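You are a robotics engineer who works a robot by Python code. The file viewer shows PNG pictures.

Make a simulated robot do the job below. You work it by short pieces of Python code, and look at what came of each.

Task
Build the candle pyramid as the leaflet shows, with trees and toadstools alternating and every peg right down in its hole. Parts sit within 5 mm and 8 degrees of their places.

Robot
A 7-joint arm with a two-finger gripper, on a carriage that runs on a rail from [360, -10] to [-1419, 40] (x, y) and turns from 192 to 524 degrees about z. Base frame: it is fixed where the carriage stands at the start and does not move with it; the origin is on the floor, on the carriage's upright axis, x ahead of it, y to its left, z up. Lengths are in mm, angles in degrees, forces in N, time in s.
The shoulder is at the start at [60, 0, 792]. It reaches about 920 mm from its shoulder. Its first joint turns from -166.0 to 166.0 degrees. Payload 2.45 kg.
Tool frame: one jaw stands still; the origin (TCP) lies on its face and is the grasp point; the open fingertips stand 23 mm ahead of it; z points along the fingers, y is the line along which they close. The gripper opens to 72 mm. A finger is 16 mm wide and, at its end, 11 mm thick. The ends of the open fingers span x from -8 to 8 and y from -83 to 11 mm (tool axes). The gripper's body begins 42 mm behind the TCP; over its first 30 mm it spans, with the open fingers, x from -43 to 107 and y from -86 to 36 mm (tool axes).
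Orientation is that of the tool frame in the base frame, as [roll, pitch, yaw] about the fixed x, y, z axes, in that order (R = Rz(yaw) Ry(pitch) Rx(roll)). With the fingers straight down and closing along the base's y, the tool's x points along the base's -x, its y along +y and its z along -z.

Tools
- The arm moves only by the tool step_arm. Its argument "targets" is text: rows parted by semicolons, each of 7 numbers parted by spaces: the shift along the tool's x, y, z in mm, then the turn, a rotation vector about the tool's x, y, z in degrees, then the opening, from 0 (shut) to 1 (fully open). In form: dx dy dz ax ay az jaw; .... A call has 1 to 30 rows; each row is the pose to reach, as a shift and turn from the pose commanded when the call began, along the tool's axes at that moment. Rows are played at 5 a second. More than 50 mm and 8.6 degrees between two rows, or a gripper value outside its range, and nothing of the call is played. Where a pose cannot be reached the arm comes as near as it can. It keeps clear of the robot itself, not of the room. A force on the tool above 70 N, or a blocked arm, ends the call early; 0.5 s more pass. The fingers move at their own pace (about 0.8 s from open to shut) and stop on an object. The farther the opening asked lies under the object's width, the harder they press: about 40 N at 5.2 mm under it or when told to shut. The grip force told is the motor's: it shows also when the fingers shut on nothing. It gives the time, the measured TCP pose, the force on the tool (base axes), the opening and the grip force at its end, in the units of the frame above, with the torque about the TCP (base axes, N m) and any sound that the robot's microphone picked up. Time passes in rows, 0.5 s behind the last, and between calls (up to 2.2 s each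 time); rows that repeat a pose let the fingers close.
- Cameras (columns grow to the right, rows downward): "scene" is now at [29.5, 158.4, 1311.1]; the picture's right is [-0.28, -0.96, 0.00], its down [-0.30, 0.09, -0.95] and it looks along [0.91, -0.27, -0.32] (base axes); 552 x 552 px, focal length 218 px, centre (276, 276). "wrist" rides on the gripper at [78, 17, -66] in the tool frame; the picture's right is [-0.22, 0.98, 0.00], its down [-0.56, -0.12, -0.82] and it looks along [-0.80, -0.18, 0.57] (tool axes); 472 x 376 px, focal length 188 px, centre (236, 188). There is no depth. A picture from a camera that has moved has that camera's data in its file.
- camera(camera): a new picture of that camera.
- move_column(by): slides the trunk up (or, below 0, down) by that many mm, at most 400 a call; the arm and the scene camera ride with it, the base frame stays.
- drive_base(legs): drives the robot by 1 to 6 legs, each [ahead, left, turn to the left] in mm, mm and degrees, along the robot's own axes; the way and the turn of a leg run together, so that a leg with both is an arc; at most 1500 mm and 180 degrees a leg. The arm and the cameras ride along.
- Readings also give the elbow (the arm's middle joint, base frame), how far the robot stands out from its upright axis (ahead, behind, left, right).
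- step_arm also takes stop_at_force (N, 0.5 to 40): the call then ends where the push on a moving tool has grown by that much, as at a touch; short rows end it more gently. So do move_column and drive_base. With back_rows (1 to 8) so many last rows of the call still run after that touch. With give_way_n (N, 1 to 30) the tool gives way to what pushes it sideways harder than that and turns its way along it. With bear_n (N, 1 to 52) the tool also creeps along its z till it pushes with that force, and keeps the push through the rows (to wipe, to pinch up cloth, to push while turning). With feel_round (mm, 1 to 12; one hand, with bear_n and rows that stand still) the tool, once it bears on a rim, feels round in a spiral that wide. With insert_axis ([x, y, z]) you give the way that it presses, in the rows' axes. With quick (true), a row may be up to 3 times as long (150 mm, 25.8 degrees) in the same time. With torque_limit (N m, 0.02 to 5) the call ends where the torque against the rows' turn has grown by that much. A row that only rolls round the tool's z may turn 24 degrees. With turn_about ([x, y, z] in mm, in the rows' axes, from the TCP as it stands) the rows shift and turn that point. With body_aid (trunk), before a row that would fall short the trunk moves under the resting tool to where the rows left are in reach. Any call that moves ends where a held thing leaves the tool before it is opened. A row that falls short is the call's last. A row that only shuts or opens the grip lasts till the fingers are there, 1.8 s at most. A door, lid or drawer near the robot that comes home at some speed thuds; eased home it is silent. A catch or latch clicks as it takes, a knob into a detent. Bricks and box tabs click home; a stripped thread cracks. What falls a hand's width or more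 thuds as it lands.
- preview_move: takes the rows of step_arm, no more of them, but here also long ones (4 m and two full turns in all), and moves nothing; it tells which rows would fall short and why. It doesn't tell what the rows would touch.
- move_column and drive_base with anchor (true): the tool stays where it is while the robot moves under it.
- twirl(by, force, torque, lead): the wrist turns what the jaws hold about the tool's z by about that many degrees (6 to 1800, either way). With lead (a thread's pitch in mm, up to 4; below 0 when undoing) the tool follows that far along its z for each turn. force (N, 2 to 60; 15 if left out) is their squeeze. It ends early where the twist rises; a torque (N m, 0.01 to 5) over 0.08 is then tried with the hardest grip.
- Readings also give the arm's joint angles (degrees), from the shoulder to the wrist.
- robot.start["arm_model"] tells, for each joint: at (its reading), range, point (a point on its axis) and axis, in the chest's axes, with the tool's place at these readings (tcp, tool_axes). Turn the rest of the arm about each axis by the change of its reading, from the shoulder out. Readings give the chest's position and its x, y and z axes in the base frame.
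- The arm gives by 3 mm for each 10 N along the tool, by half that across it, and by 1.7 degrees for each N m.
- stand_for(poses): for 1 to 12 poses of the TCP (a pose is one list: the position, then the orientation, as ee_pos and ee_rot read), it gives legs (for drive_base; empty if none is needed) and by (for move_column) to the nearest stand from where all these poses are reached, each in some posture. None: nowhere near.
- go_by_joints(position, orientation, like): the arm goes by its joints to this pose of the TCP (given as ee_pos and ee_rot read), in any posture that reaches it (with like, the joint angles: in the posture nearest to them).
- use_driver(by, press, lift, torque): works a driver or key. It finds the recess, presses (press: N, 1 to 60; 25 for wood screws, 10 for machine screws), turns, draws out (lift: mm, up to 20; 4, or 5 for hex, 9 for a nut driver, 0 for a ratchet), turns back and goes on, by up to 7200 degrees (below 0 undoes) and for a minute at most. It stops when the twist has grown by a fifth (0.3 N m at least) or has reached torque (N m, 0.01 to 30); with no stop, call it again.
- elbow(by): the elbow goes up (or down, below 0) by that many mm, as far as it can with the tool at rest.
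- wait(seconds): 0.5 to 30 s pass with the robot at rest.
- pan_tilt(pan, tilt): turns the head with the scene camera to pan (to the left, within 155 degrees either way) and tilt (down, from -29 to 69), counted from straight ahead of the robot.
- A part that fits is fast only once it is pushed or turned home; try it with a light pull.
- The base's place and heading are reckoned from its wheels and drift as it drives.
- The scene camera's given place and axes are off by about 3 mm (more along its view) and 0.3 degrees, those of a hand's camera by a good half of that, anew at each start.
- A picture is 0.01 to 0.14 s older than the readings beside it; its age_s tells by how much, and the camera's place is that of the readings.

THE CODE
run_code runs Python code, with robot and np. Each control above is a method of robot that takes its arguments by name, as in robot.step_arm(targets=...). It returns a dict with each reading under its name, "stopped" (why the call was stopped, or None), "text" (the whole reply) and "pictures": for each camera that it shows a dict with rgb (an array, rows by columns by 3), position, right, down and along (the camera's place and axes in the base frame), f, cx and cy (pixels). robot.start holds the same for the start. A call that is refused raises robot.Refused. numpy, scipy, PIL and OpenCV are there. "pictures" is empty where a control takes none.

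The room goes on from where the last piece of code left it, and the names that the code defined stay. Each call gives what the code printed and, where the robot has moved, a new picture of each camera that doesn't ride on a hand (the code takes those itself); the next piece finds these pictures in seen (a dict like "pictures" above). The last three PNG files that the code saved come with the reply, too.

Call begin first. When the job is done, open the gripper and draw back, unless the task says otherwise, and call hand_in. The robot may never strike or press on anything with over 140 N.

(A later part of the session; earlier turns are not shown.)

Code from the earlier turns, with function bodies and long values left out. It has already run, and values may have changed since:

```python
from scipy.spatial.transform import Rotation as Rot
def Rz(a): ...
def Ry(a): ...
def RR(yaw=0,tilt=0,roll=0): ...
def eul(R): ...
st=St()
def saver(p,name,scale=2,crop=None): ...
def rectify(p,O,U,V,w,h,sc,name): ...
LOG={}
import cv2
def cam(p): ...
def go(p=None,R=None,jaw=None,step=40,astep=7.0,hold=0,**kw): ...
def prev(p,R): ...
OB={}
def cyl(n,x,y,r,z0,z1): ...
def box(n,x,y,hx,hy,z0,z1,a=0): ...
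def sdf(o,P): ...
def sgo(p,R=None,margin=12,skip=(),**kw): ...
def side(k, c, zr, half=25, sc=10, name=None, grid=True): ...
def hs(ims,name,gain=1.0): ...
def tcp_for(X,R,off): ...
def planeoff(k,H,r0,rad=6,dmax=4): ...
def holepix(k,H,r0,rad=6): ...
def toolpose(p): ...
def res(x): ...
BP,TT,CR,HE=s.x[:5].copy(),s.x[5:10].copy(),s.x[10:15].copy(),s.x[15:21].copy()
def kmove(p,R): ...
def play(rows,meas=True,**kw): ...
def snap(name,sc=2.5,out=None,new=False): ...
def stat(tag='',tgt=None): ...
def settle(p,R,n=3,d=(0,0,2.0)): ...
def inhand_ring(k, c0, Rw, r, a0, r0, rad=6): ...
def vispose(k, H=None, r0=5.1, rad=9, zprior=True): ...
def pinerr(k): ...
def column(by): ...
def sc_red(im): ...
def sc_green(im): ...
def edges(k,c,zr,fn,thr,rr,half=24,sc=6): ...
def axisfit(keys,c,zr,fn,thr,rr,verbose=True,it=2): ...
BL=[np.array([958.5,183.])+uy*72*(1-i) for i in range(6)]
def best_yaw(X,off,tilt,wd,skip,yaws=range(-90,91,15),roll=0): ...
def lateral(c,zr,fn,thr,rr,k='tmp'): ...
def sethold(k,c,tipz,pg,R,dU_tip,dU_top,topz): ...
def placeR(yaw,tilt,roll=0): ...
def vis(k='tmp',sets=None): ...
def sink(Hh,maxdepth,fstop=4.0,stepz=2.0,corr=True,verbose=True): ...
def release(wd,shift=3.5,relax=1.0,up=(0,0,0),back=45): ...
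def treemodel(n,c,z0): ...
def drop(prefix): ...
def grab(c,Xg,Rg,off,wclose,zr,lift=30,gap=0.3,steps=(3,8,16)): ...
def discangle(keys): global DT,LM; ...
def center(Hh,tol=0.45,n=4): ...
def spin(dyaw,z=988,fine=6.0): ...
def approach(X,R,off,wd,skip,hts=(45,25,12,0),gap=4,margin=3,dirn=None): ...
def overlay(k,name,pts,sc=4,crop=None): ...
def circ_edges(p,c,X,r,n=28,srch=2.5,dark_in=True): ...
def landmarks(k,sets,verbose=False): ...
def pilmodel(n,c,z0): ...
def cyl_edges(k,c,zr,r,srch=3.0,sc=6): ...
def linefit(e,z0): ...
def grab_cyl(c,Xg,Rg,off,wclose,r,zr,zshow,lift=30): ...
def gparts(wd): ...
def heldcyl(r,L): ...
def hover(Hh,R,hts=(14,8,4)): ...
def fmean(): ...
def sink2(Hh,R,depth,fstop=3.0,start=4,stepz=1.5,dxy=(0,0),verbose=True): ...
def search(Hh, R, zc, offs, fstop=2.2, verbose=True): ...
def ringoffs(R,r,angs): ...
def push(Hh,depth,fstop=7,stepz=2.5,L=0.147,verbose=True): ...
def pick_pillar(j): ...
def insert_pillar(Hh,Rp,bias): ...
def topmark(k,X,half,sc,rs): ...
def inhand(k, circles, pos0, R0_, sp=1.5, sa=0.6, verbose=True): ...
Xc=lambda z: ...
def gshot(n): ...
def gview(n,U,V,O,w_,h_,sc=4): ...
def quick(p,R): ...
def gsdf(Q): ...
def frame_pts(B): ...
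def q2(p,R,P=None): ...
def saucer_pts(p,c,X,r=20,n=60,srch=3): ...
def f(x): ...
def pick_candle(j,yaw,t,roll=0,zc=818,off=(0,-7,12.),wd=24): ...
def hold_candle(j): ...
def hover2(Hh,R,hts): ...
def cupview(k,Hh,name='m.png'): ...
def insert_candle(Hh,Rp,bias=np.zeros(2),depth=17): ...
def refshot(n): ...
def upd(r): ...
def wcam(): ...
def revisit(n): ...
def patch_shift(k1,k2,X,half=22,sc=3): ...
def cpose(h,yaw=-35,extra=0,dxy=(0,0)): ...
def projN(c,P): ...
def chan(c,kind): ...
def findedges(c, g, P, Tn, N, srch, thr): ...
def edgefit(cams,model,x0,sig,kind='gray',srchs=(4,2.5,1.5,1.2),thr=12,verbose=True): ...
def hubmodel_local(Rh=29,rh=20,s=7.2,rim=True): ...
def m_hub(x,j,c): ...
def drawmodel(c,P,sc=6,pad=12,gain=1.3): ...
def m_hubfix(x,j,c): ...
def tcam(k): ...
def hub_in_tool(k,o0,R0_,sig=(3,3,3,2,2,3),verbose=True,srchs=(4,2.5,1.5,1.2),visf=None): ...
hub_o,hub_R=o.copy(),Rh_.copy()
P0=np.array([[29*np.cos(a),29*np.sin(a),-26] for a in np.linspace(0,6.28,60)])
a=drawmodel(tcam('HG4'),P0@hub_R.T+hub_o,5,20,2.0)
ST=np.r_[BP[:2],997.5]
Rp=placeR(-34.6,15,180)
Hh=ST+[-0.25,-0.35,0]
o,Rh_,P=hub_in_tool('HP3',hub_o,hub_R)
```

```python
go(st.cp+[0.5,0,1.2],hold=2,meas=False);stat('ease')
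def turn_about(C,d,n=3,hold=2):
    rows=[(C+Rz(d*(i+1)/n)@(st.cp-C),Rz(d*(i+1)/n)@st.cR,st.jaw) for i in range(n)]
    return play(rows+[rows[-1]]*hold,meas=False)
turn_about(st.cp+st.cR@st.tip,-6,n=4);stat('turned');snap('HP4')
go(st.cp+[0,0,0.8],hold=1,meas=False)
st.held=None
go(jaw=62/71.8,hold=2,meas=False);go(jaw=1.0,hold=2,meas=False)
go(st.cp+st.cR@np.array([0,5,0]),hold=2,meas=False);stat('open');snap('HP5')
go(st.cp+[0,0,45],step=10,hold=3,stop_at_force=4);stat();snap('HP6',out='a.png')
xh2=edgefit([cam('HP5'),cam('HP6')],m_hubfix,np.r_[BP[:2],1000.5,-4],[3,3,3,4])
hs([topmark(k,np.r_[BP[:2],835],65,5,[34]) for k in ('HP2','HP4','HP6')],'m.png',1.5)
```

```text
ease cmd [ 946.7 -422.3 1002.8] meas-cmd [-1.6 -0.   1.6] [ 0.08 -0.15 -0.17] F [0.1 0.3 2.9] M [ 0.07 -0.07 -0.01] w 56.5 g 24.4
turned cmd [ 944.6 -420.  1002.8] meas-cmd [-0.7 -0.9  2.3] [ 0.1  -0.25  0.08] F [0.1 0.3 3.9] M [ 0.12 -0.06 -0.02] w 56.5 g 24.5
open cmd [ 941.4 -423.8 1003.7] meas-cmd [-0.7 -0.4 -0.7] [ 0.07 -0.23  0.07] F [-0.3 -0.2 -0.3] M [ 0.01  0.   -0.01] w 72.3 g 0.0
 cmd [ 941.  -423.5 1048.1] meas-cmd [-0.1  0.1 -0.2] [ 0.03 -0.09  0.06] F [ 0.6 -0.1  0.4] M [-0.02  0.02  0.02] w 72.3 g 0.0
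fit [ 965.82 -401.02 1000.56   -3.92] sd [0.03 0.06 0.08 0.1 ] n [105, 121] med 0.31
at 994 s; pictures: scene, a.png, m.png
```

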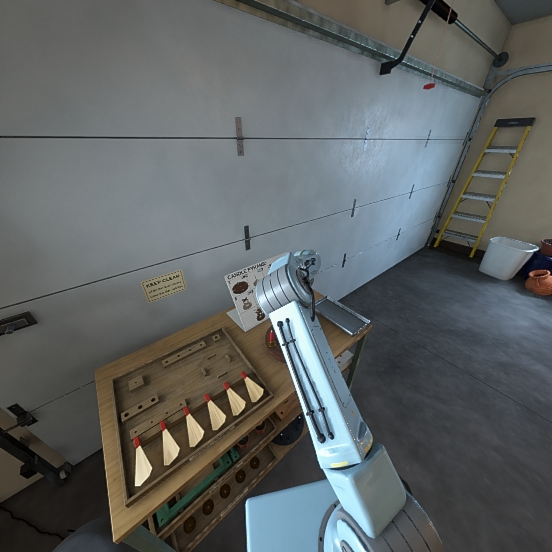

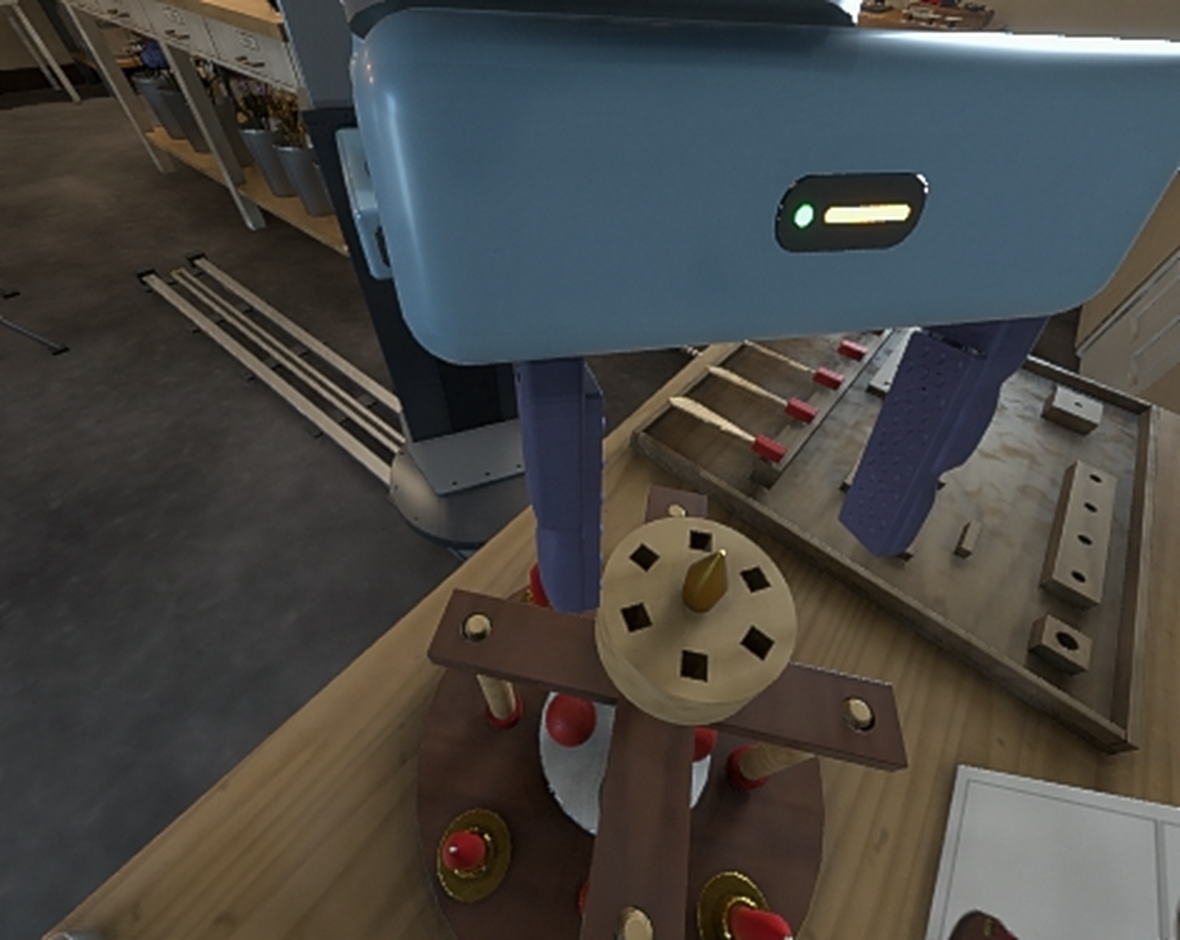

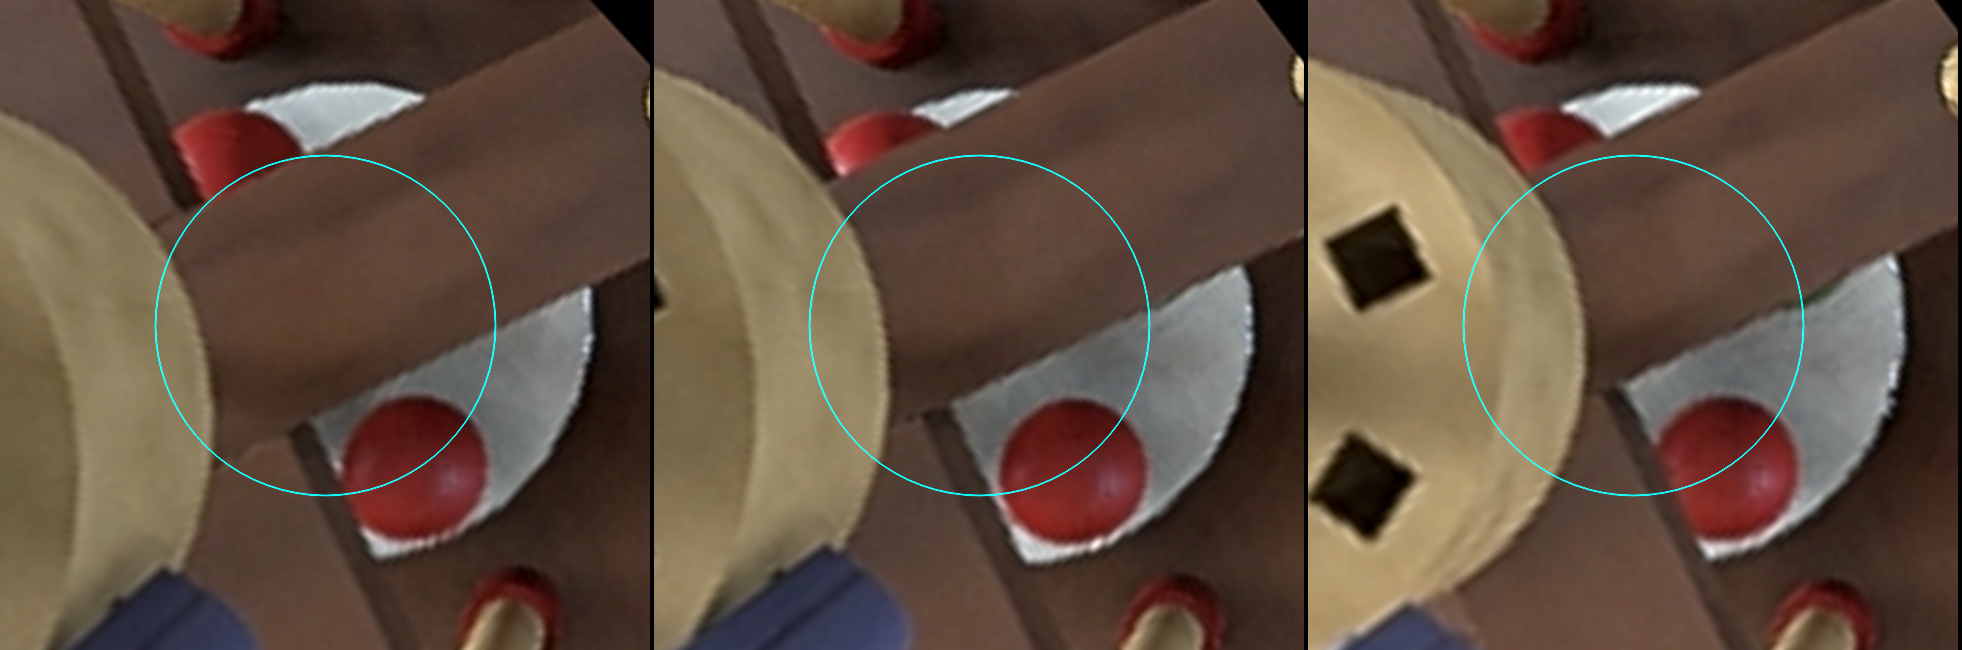

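```python
HZ=1000.5
cyl('HUB',*BP[:2],30.5,974,HZ);cyl('HUBtip',*BP[:2],7,974,HZ+27.5);OB.pop('shaft');cyl('shaft',*BP[:2],4,800,975)
print(BL)
sgo(st.cp+[0,0,30],RR(-25,8,180),hold=0)
sgo([930,-200,1060],RR(-3.5,0,180),hold=0,jaw=30/71.8)
B=np.r_[BL[5][:2],810.]
for i,(y,t,off) in enumerate([(-3.5,0,(0,-10,45)),(45,0,(0,-10,45)),(90,0,(10,-10,45))]):
    R=RR(y,t,180)
    sgo(tcp_for(B,R,off),R,hold=4,margin=10);stat();print(st.q)
    snap('BA%d'%i)
saver(LOG['BA0'],'a.png',2.5);saver(LOG['BA2'],'b.png',2.5)
hs([topmark('BA%d'%i,B,28,9,[]) for i in range(3)],'m.png',1.4)
```

```text
[array([962.89549485, 254.86570549]), array([958.5, 183. ]), array([954.10450515, 111.13429451]), array([949.70901031,  39.26858903]), array([945.31351546, -32.59711646]), array([ 940.91802061, -104.46282195])]
 cmd [ 939.4 -118.7  854.6] meas-cmd [-0.1 -0.4 -0. ] [0.02 0.01 0.02] F [ 0.5  0.3 -0.6] M [0.   0.01 0.  ] w 30.1 g 0.0
[-42.8  57.4 -31.7  98.2  34.2  44.6 126.9]
 cmd [ 948.2 -111.   856.2] meas-cmd [0.  0.1 0.1] [ 0.    0.02 -0.01] F [-0.2  1.  -0.6] M [-0.01 -0.01  0.01] w 30.1 g 0.1
[-36.3  54.8 -20.2  96.4  19.7  39.9  93.3]
 cmd [ 952.4 -114.4  854.9] meas-cmd [ 0.2  0.  -0. ] [-0.02 -0.01  0.03] F [ 0.8  0.4 -0.5] M [0.02 0.02 0.  ] w 30.1 g 0.0
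[-28.8  53.8  -9.3  95.4   4.6  37.   61.2]
at 1003 s; pictures: scene, a.png, b.png, m.png
```

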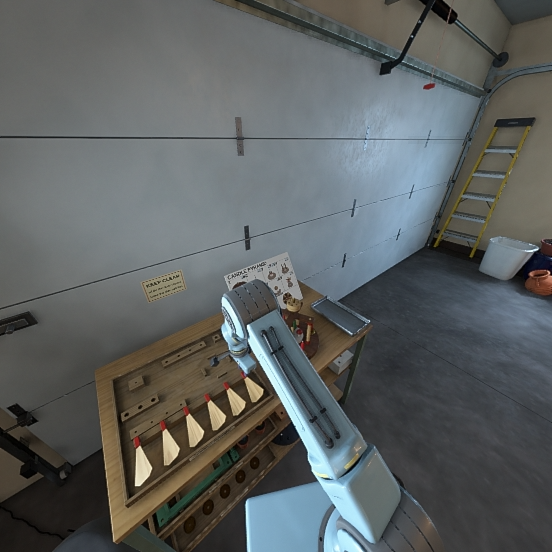

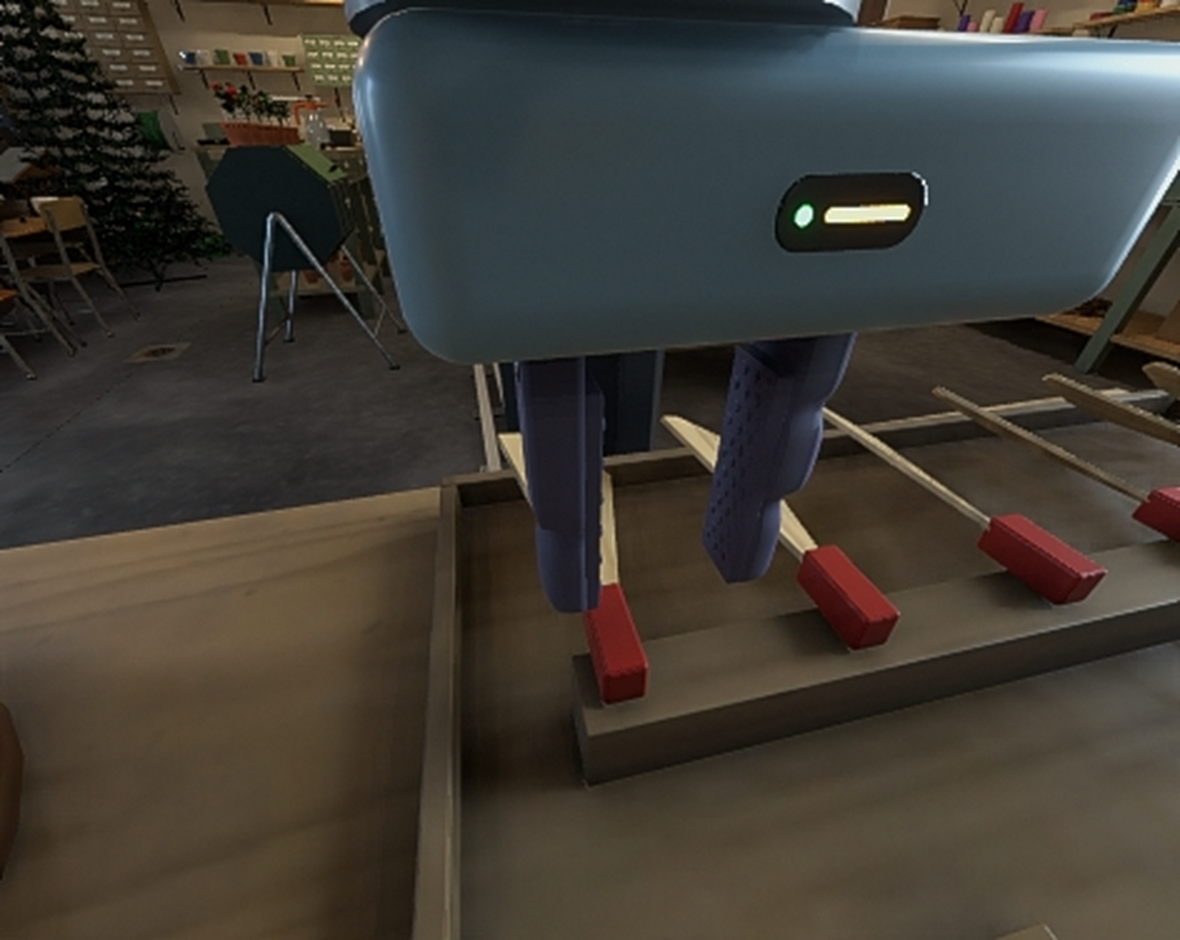

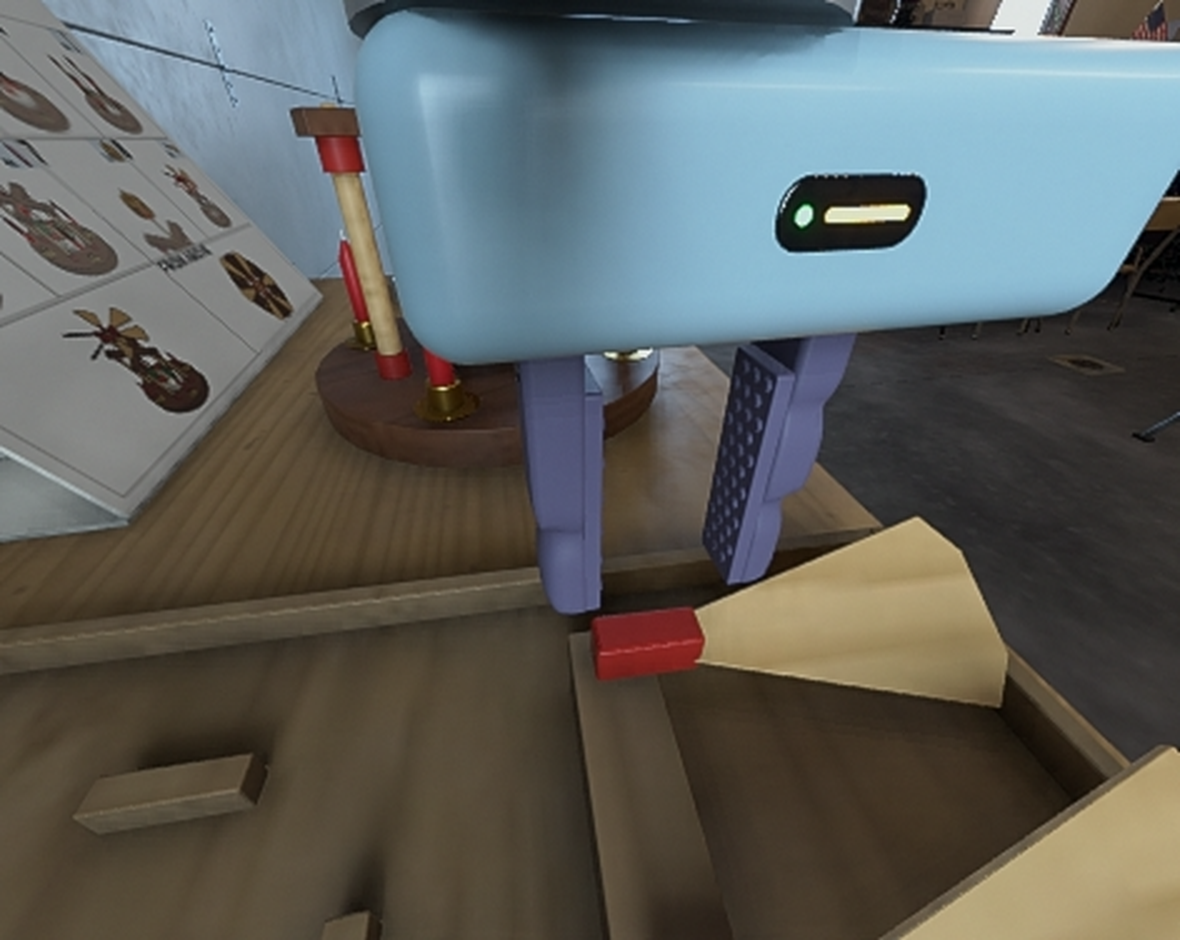

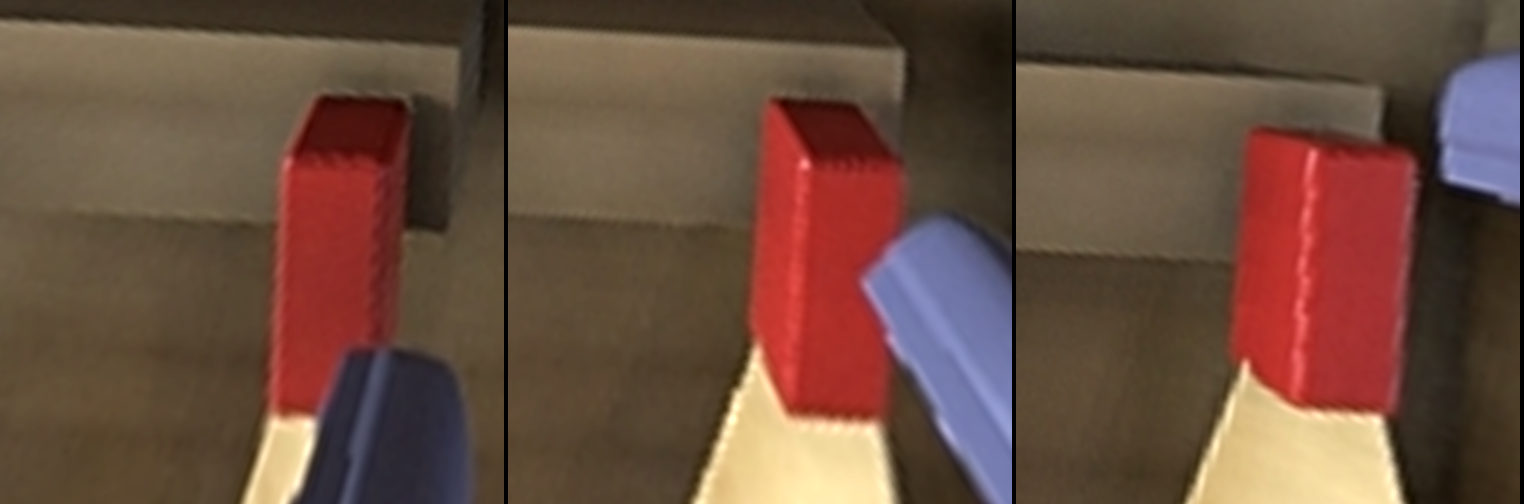

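```python
def boxsil(o,R,L,W,H,cpos,rr=1.0,npt=7):
    # o: centre of top face; local x toward the peg end; silhouette edges of a box with edge radius rr
    hs_=np.array([L/2,W/2,H/2]);C=o+R@np.array([0,0,-H/2]);cl=R.T@(cpos-C)
    P=[];T_=[];N=[];V=[];ID=[]
    for a in range(3):
        b,c_=[i for i in range(3) if i!=a]
        for sb in (-1,1):
            for sc_ in (-1,1):
                fb=sb*cl[b]>hs_[b]-rr;fc=sc_*cl[c_]>hs_[c_]-rr
                for t in np.linspace(-0.7,0.7,npt):
                    p=np.zeros(3);p[a]=t*hs_[a];p[b]=sb*(hs_[b]-rr);p[c_]=sc_*(hs_[c_]-rr)
                    tt=np.zeros(3);tt[a]=1;n=np.cross(tt,cl-p);n/=np.linalg.norm(n)
                    if n[b]*sb+n[c_]*sc_<0: n=-n
                    P.append(C+R@(p+rr*n));T_.append(R@tt);N.append(-R@n);V.append(fb!=fc);ID.append((a,sb,sc_))
    return np.array(P),np.array(T_),np.array(N),np.array(V),ID
def chan(c,kind):
    a=np.asarray(c['rgb']).astype(float)
    if kind=='gray': g=a.mean(2)
    elif kind=='red': g=a[...,0]-0.5*(a[...,1]+a[...,2])
    elif kind=='redn': g=200*(a[...,0]-a[...,1])/(a[...,0]+a[...,1]+25)
    elif kind=='mgreen': g=-a[...,1]
    elif kind=='wood': g=a[...,0]*0.5+a[...,1]*0.5-0.3*a[...,2]
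    return g
def m_blk(x,j,c):
    o=x[:3].copy()
    if len(x)>9: o=o+x[9+3*j:12+3*j]
    R=Rz(x[3])@Ry(x[4])@Rot.from_rotvec([np.radians(x[5]),0,0]).as_matrix()
    return boxsil(o,R,*x[6:9],c['position'])[:4]
cs=[cam('BA%d'%i) for i in range(3)]
xb=edgefit(cs,m_blk,[937.5,-114.5,808,-3.5,0,0,29,12,14]+[0]*9,[5,5,5,3,3,2,3,2,4]+[0.5]*9,kind='red',srchs=(5,3,2,1.5,1.2),thr=8)
def dm(c,m,sc=8,pad=10,gain=1.5): return drawmodel(c,m[0][m[3]],sc,pad,gain)
hs([dm(c,m_blk(xb,j,c)) for j,c in enumerate(cs)],'m.png')
# side view of the blade on its own vertical plane
u=Rz(xb[3])@[1,0,0]
im=rectify(cs[2],xb[:3]+u*25+[0,0,25],-u,[0,0,-1],150,60,8,None);hs([im],'a.png',1.3)
```

```text
fit [ 937.85 -113.19  811.64   -3.35   -1.17   -0.9    28.75   11.77   13.34    0.33    0.04    0.36   -0.28    0.1     0.09   -0.05   -0.12   -0.41] sd [0.47 0.36 0.72 0.26 0.61 0.54 0.2  0.11 0.21 0.35 0.45 0.41 0.34 0.32 0.38 0.35 0.41 0.39] n [28, 37, 41] med 0.1
at 1003 s; pictures: m.png, a.png
```

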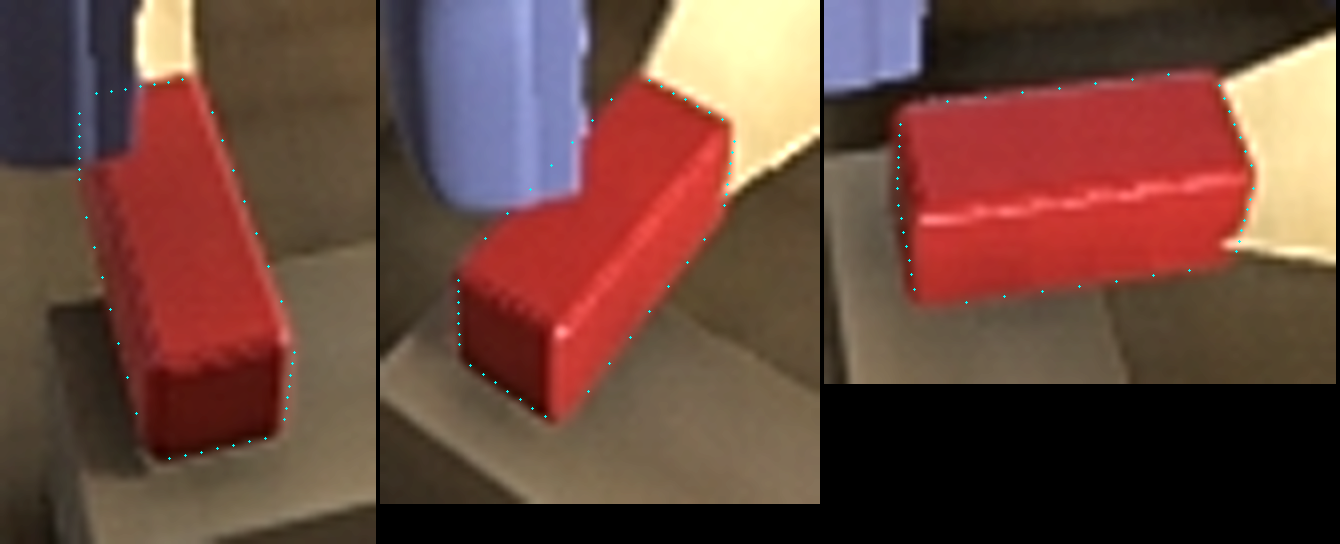

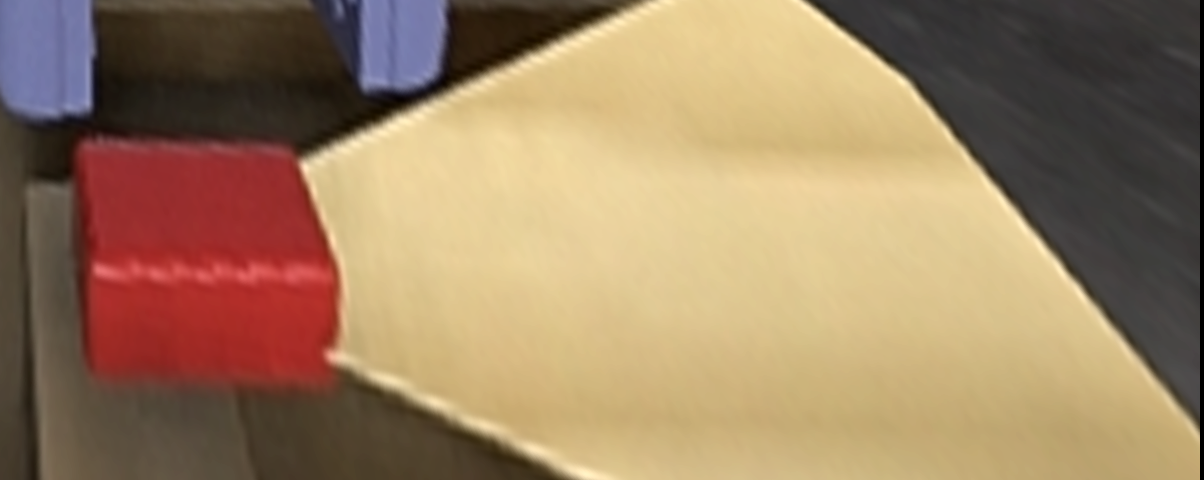

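```python
BD=(28.9,11.9,13.7)
def raybox(c0,P,lo,hi):
    d=P-c0;d=np.where(abs(d)<1e-9,1e-9,d);t0=(np.array(lo)-c0)/d;t1=(np.array(hi)-c0)/d
    tn=np.minimum(t0,t1).max(1);tf=np.maximum(t0,t1).min(1)
    return (tn<tf)&(tn<1)&(tf>0)
def notfinger(P,c): return ~raybox(c['position'],P,(-8.8,-1.2,-45),(8.8,14,23.8))
def blk_in_tool(k,o0,R0_,sig=(3,3,3,0.7,1.0,1.5),verbose=True,srchs=(4,2.5,1.5,1.2)):
    def m(x,j,c):
        R=R0_@Rot.from_rotvec(np.radians(x[3:6])).as_matrix()
        P,T_,N,V,_=boxsil(x[:3],R,*BD,c['position'],npt=11);return P,T_,N,V&notfinger(P,c)
    c=tcam(k);x=edgefit([c],m,np.r_[o0,0,0,0],sig,kind='red',verbose=verbose,srchs=srchs,thr=6)
    return x[:3],R0_@Rot.from_rotvec(np.radians(x[3:6])).as_matrix(),m(x,0,c)
def m_blk2(x,j,c): return m_blk(np.r_[x[:4],-0.8,0,BD],j,c)
BLK={5:xb[:4].copy()}
for i in (4,3):
    uy_=Rz(-3.4)@[0,1,0]
    sp=74 if i==4 else np.linalg.norm(BLK[4][:2]-BLK[5][:2])
    g=BLK[i+1]+np.r_[uy_*sp,0]
    BLK[i]=edgefit([cam('BA0'),cam('BA1')] if i==4 else [cam('BA0'),cam('HG4')],m_blk2,g,[3,4,0.5,1],kind='red',srchs=(7,4,2,1.5),thr=6)
d=(BLK[3]-BLK[5])/2;d[2:]=0;print(d)
for i in (2,1,0): BLK[i]=BLK[i+1]+d
def setblade(i,x):
    u=(Rz(x[3])@[1,0,0])[:2];c=x[:2]
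    box('bblk%d'%i,*c,14.5,6,x[2]-14,x[2],x[3]);box('bvA%d'%i,*(c-u*22),7.5,9.5,x[2]-14,x[2],x[3])
    box('bvM%d'%i,*(c-u*45),16,17,x[2]-19,x[2]+4,x[3]);box('bvB%d'%i,*(c-u*85),25,27,x[2]-27,x[2]+10,x[3])
for i in range(6): setblade(i,BLK[i])
box('brail',*(0.5*(BLK[0][:2]+BLK[5][:2])+[8.5,-0.5]),11,202,760,797.6,-3.4)
print({i:BLK[i].round(1) for i in BLK})
hs([topmark('HU0',BLK[i][:3],22,7,[]) for i in (5,4,1)],'m.png',1.3)
```

```text
fit [942.51 -39.86 812.53  -3.63] sd [0.08 0.05 0.11 0.17] n [42, 41] med 0.15
fit [946.69  34.59 812.11  -3.21] sd [0.06 0.07 0.07 0.41] n [42, 42] med 0.26
[ 4.41829462 73.88974222  0.          0.        ]
{5: array([ 937.9, -113.2,  811.6,   -3.3]), 4: array([942.5, -39.9, 812.5,  -3.6]), 3: array([946.7,  34.6, 812.1,  -3.2]), 2: array([951.1, 108.5, 812.1,  -3.2]), 1: array([955.5, 182.4, 812.1,  -3.2]), 0: array([959.9, 256.3, 812.1,  -3.2])}
at 1003 s; pictures: m.png
```

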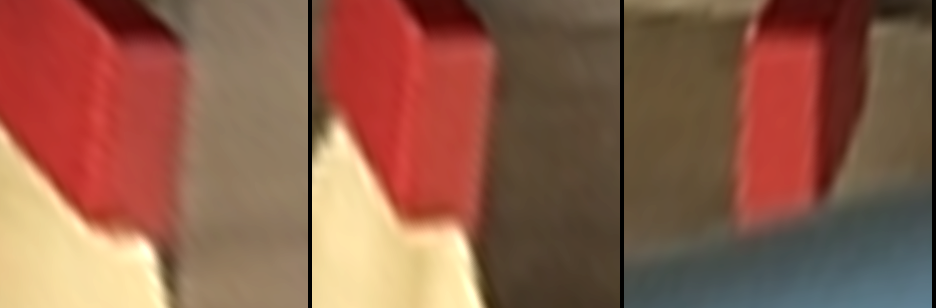

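```python
BOFF=np.array([4.,-5.95,11.])
def blade_approach(i,wd=22,gap=4.5):
    x=BLK[i];R=RR(x[3],0,180);X=x[:3].copy();sk=('bblk%d'%i,'bvA%d'%i,'brail')
    sgo(tcp_for(X+[0,0,50],R,BOFF-[0,gap,0]),R,jaw=wd/71.8,hold=2,margin=10)
    sgo(tcp_for(X+[0,0,20],R,BOFF-[0,gap+3,0]),R,hold=3,margin=4,step=10)
    p=snap('BG0');p['fix']=(st.cp.copy(),st.cR.copy())
    o,Rb,m=blk_in_tool('BG0',st.cR.T@(X-st.cp),st.cR.T@Rz(x[3])@Ry(-0.8),sig=(3,3,0.7,0.7,1,2),srchs=(6,3,2,1.2))
    X2=st.cp+st.cR@o;y2=eul(st.cR@Rb)[2];print('block',X2.round(1),round(y2,1),eul(st.cR@Rb).round(1))
    if np.linalg.norm(X2-X)>4: raise Exception('far from expected')
    X=X2;R=RR(0.5*(y2+x[3]),0,180)
    for h in (12,5,0):
        r=sgo(tcp_for(X+[0,0,h],R,BOFF-[0,gap,0]),R,hold=2 if h else 3,margin=1,skip=sk,step=8,stop_at_force=3)
        if r['stopped']: raise Exception('touch')
    stat('around');snap('BG1')
    o,Rb,m=blk_in_tool('BG1',st.cR.T@(X-st.cp),st.cR.T@Rz(y2)@Ry(-0.8),sig=(2,2,1,0.7,1,2));print(o.round(2),eul(st.cR@Rb).round(1))
    hs([dm(tcam('BG1'),m,8,25)],'m.png')
    return o,Rb
o,Rb=blade_approach(5);saver(LOG['BG1'],'a.png',2.5)
```

```text
fit [  3.98 -14.78  31.59  -0.22   0.25   0.82] sd [0.17 0.13 0.33 0.45 0.71 0.3 ] n [66] med 0.18
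block [ 937.9 -112.3  811.5] -2.5 [-0.2 -0.5 -2.5]
around cmd [ 933.3 -122.2  823. ] meas-cmd [-0.2  0.6  1.1] [-0.09  0.    0.05] F [0.2 0.2 0.8] M [-0.03 -0.01 -0.01] w 22.3 g 0.1
fit [ 3.95 -9.08 10.99 -0.12  0.1   0.49] sd [0.37 0.25 0.57 0.54 0.83 0.5 ] n [35] med 0.14
[ 3.95 -9.08 10.99] [-0.1 -0.7 -2. ]
at 1010 s; pictures: scene, m.png, a.png
```

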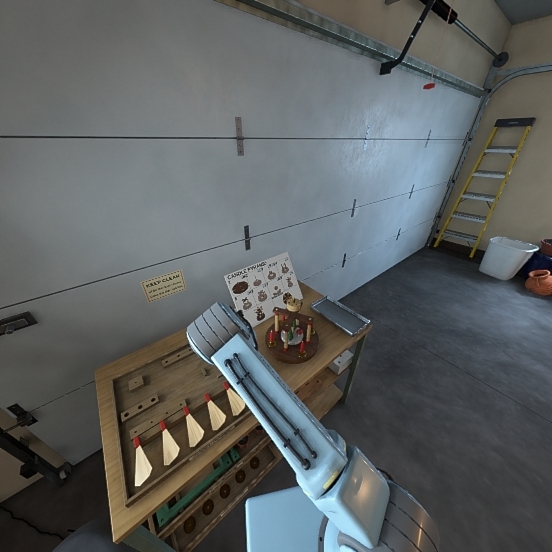

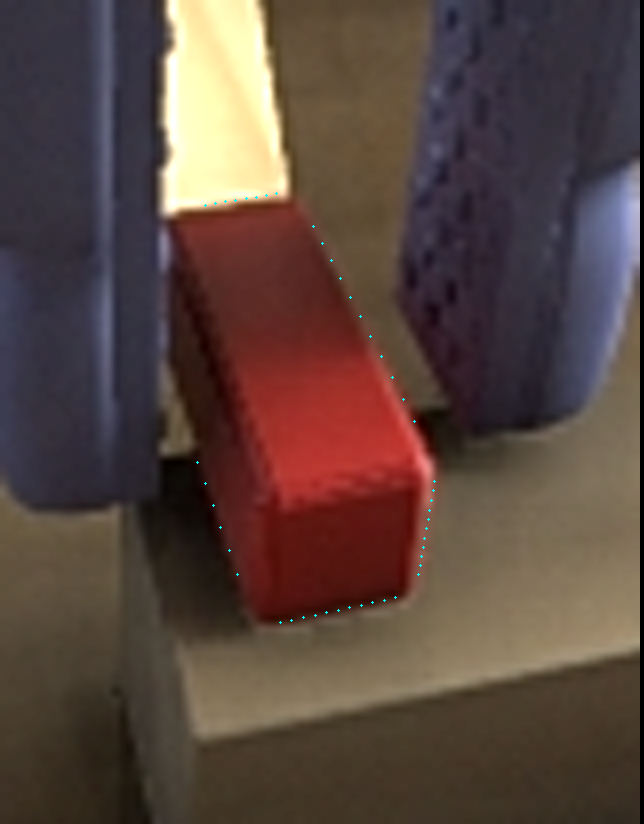

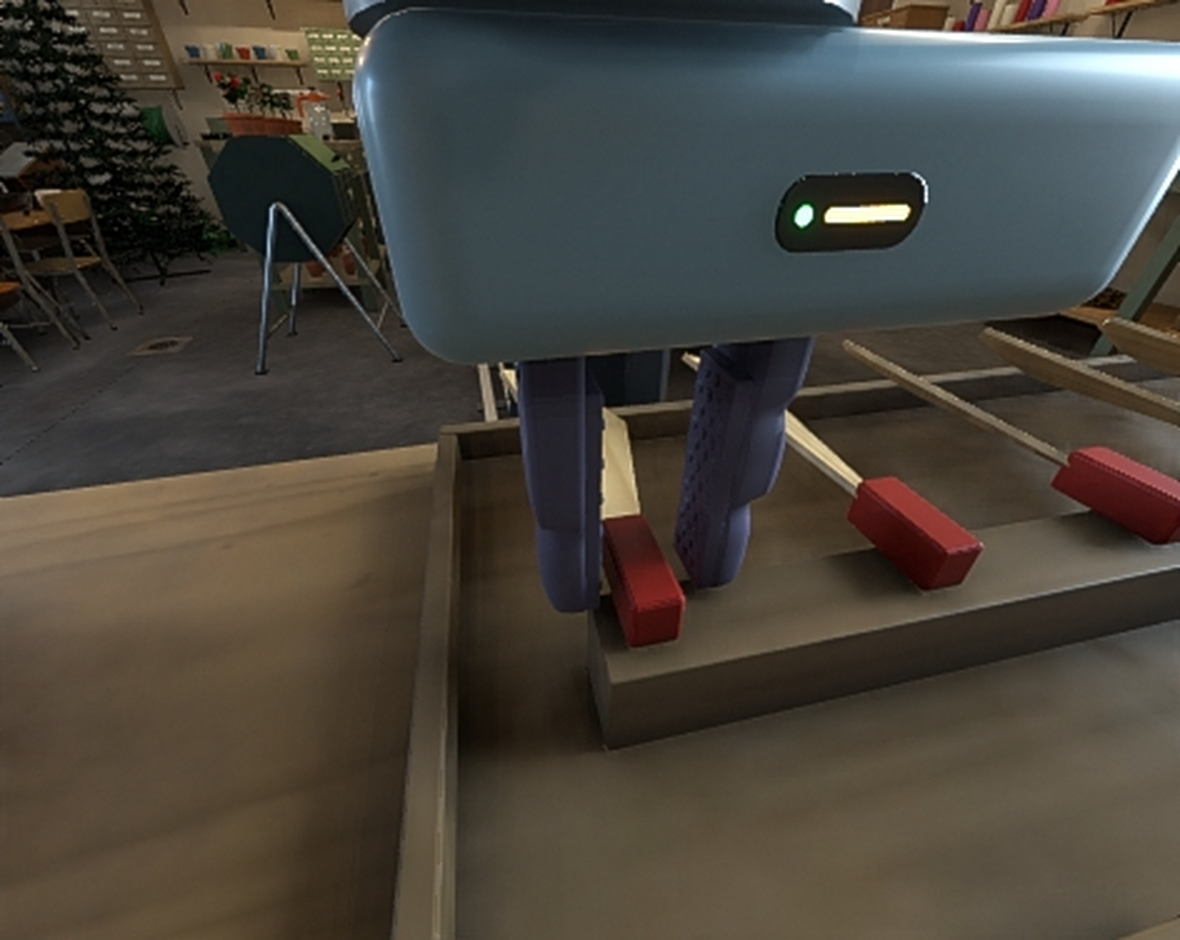

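```python
def blade_grab(i,o,Rb):
    go(st.cp+st.cR@np.array([o[0]-BOFF[0],o[1]+5.9,0]),hold=3,meas=False);stat('near')
    pg=st.cp.copy()
    go(jaw=10.3/71.8,hold=3,meas=False);stat('touch')
    go(jaw=6.0/71.8,hold=3,meas=False);stat('shut');snap('BG2')
    for dz in (2,5,10,16,24,40):
        r=go(st.cp+[0,0,pg[2]+dz-st.cp[2]],step=6,hold=1 if dz<40 else 3,stop_at_force=8,meas=dz>30)
        print(dz,st.F,end='; ')
        if r['stopped']: raise Exception('lift stopped')
    stat('up');snap('BG3')
    for n in ('bblk','bvA','bvM','bvB'): OB.pop(n+str(i))
    o,Rb,m=blk_in_tool('BG3',[BOFF[0],-5.4,o[2]],np.diag([1,-1,-1.])@Ry(-0.8),sig=(2,0.5,1,0.3,1,0.3));print(o.round(2))
    hs([dm(tcam('BG3'),m,8,35,2.0)],'m.png')
    return o,Rb
o,Rb=blade_grab(5,o,Rb);saver(LOG['BG3'],'a.png',2.5)
```

```text
near cmd [ 933.4 -119.   823. ] meas-cmd [ 1.2 -1.5  0.5] [-0.08 -0.04  0.04] F [0.4 0.6 0.5] M [0.03 0.03 0.  ] w 22.3 g 0.0
touch cmd [ 933.4 -119.   823. ] meas-cmd [0.7 0.4 0.1] [ 0.12 -0.08 -0.03] F [1.4 1.8 0. ] M [ 0.07 -0.05 -0.02] w 11.3 g 14.0
shut cmd [ 933.4 -119.   823. ] meas-cmd [0.6 0.3 0.2] [ 0.13 -0.08 -0.03] F [0.2 2.5 0. ] M [ 0.04 -0.07  0.01] w 11.3 g 14.5
2 [-0.1  0.8  0.1]; 5 [-0.3  0.7 -0.1]; 10 [ 0.2  0.3 -0.1]; 16 [ 0.3 -0.4  0.2]; 24 [ 0.5  0.7 -0.3]; 40 [-0.9 -0.6  0.2]; up cmd [ 933.7 -117.9  862.8] meas-cmd [ 0.2  0.9 -0.1] [-0.   -0.01  0.02] F [-0.9 -0.6  0.2] M [0.04 0.03 0.  ] w 11.3 g 14.3
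fit [ 3.43 -5.84 11.41  0.1  -0.76  0.38] sd [0.35 0.2  0.54 0.28 0.79 0.25] n [35] med 0.14
[ 3.43 -5.84 11.41]
at 1023 s; pictures: scene, m.png, a.png
```

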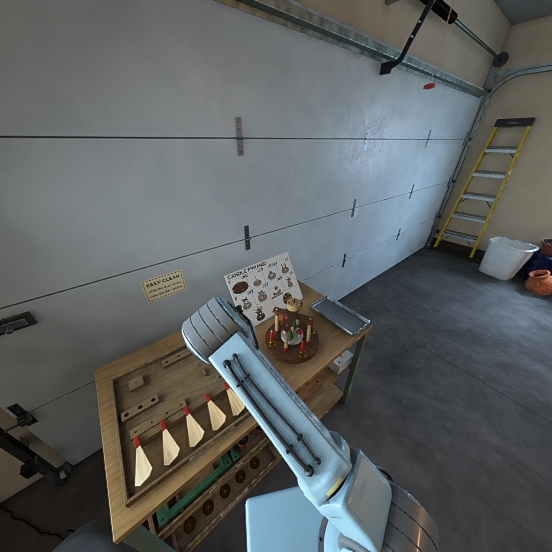

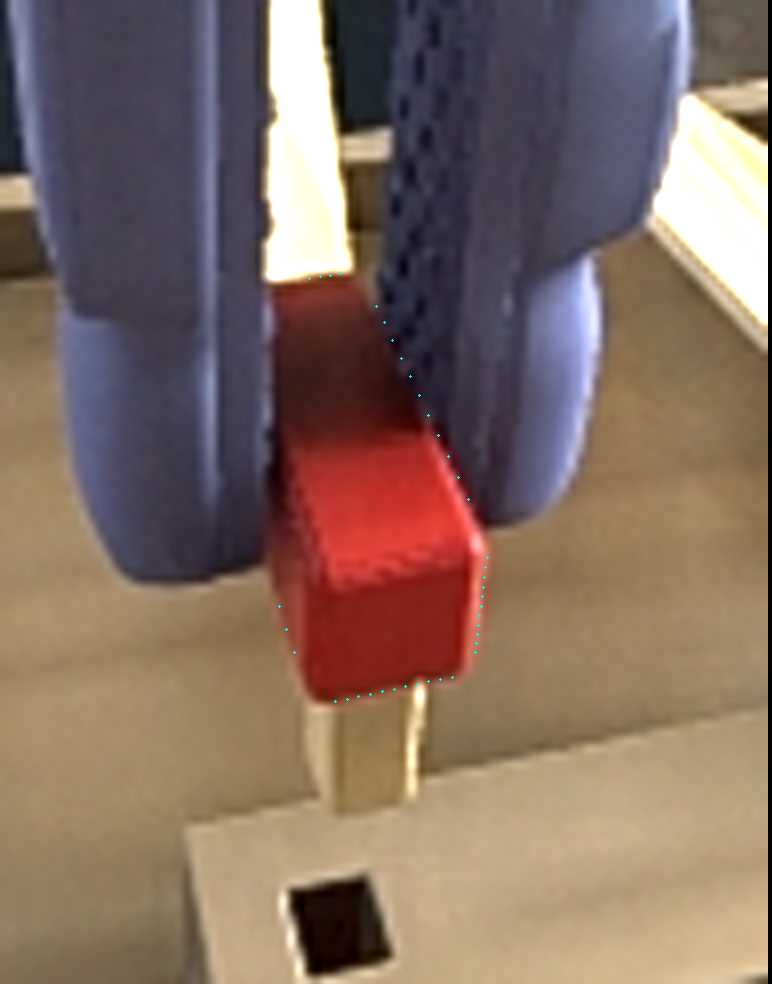

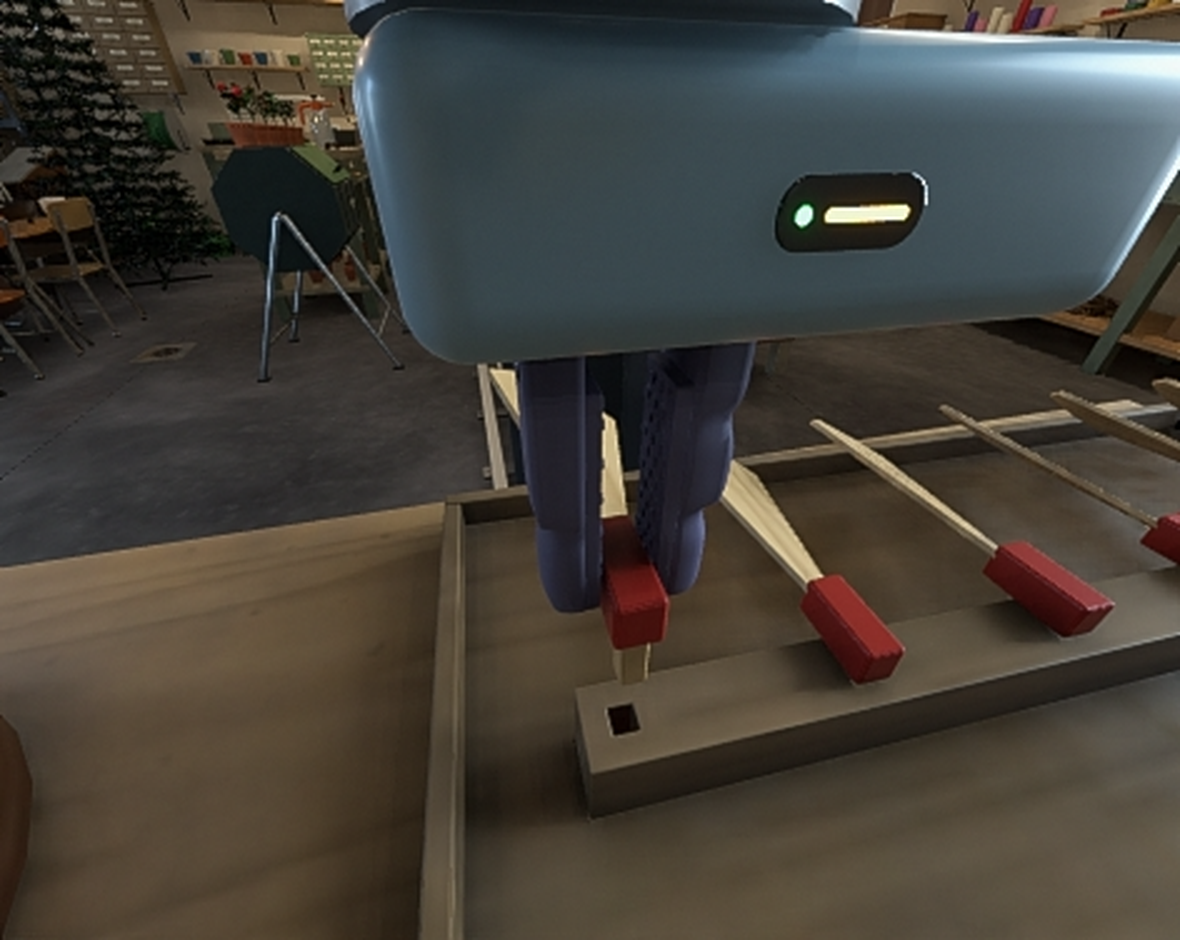

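```python
def sqmodel(o,R,s,n=5):
    P=[];T_=[];N=[]
    for nn,tt in (((1,0,0),(0,1,0)),((-1,0,0),(0,1,0)),((0,1,0),(1,0,0)),((0,-1,0),(1,0,0))):
        nn=np.array(nn,float);tt=np.array(tt,float)
        for w_ in np.linspace(-0.3,0.3,n): P.append(o+R@(nn*s/2+tt*w_*s));T_.append(R@tt);N.append(R@nn)
    return np.array(P),np.array(T_),np.array(N),np.ones(len(P),bool)
c=cam('BG3')
xq=edgefit([c],lambda x,j,c:sqmodel(x[:3],Rz(x[3]),x[4]),[946.3,-113.3,797.7,-3.3,7.15],[3,3,0.01,2,1])
print('hole - block',(Rz(3.3)@(xq[:3]-BLK[5][:3])).round(2))
print('hole in tool',(toolpose(LOG['BG3'])[1].T@(xq[:3]-toolpose(LOG['BG3'])[0])).round(2))
c=tcam('BG3');u=projN(c,[[15,-5.7,38]])[0];print(u)
im=np.asarray(c['rgb']).astype(np.uint8)[int(u[1])-18:int(u[1])+22,int(u[0])-22:int(u[0])+22]
a=cv2.resize(im,None,fx=16,fy=16,interpolation=cv2.INTER_CUBIC)[::-1,::-1]
b=rectify(c,[15.2,5,20],[0,-1,0],[0,0,1],22,32,22,None)
hs([a,b],'m.png',1.8)
```

```text
fit [ 947.27 -112.46  797.7    -3.45    7.51] sd [0.07 0.07 0.01 1.3  0.1 ] n [20] med 0.09
hole - block [  9.36   1.27 -13.94]
hole in tool [13.17 -5.27 64.94]
[219.19674835 108.42916268]
at 1023 s; pictures: m.png
```

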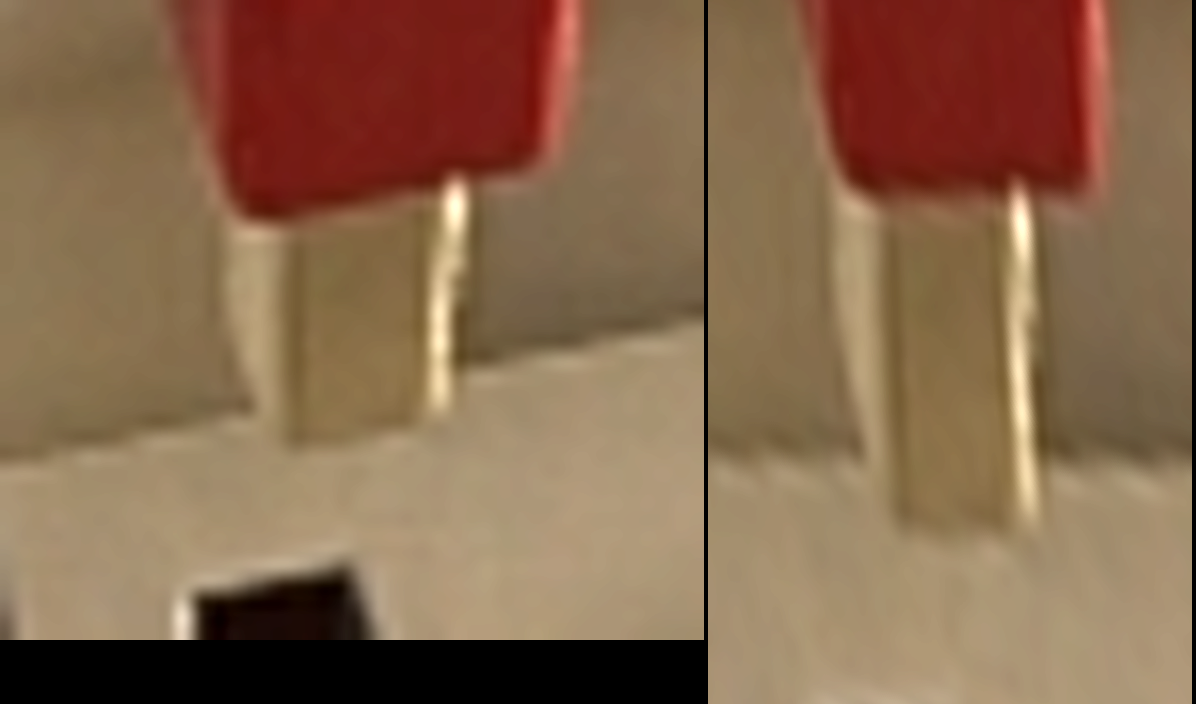

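```python
def bladepts(o,Rb):
    P=[]
    for x in np.linspace(14.5,-14.5,5):
        for y in (-6,6):
            for z in (0,-14): P.append([x,y,z])
    for z in (-20,-26,-32):
        for dx in (-3.2,3.2):
            for dy in (-3.2,3.2): P.append([9.3+dx,dy,z])
    for x in np.linspace(-14.5,-108,10):
        w_=7+(-14.5-x)*0.26
        for s in np.linspace(-1,1,5): P.append([x,s*w_*0.87,-7-s*w_*0.5])
    return np.array(P)@Rb.T+o
RB0=np.diag([1,-1,-1.])
blade_o,blade_R=o.copy(),Rb.copy();st.held=bladepts(o,Rb)
st.tip=np.array([12.8,-5.75,42.6]);st.ax=np.array([0,0,1.])
HUBW=np.r_[BP[0]-0.6,BP[1],HZ,-3.9]
def holeW(ang): return np.r_[HUBW[:2]+20*np.array([np.cos(np.radians(ang)),np.sin(np.radians(ang))]),HUBW[2]]
def blade_carry(ang):
    yaw=ang-180
    sgo(st.cp+[-15,0,70],hold=0)
    sgo([880,-170,1095],RR(-3.5,0,180),hold=0)
    n=int(np.ceil(abs(yaw+3.5)/70))
    for k in range(1,n+1): sgo([880,-170,1095],RR(-3.5+(yaw+3.5)*k/n,0,180),hold=0)
    R=RR(yaw,0,180)
    sgo(tcp_for(holeW(ang)+[0,0,55],R,st.tip),R,hold=2,step=30)
    sgo(tcp_for(holeW(ang)+[0,0,35],R,st.tip),R,hold=4,step=10,margin=8);stat('hover');print(st.q)
    snap('BH0')
blade_carry(176.1);saver(LOG['BH0'],'a.png',2.5)
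c=tcam('BH0')
b=rectify(c,[16,5,20],[0,-1,0],[0,0,1],22,32,22,None);hs([b],'m.png',1.8)
```

```text
hover cmd [ 933.1 -404.8 1078.1] meas-cmd [-0.1 -0.2  0. ] [ 0.07 -0.09  0.01] F [-0.5  0.1 -0.8] M [0.04 0.01 0.01] w 11.3 g 14.1
[-13.4  51.6 -39.3  63.3   5.   89.1 104.8]
at 1030 s; pictures: scene, a.png, m.png
```

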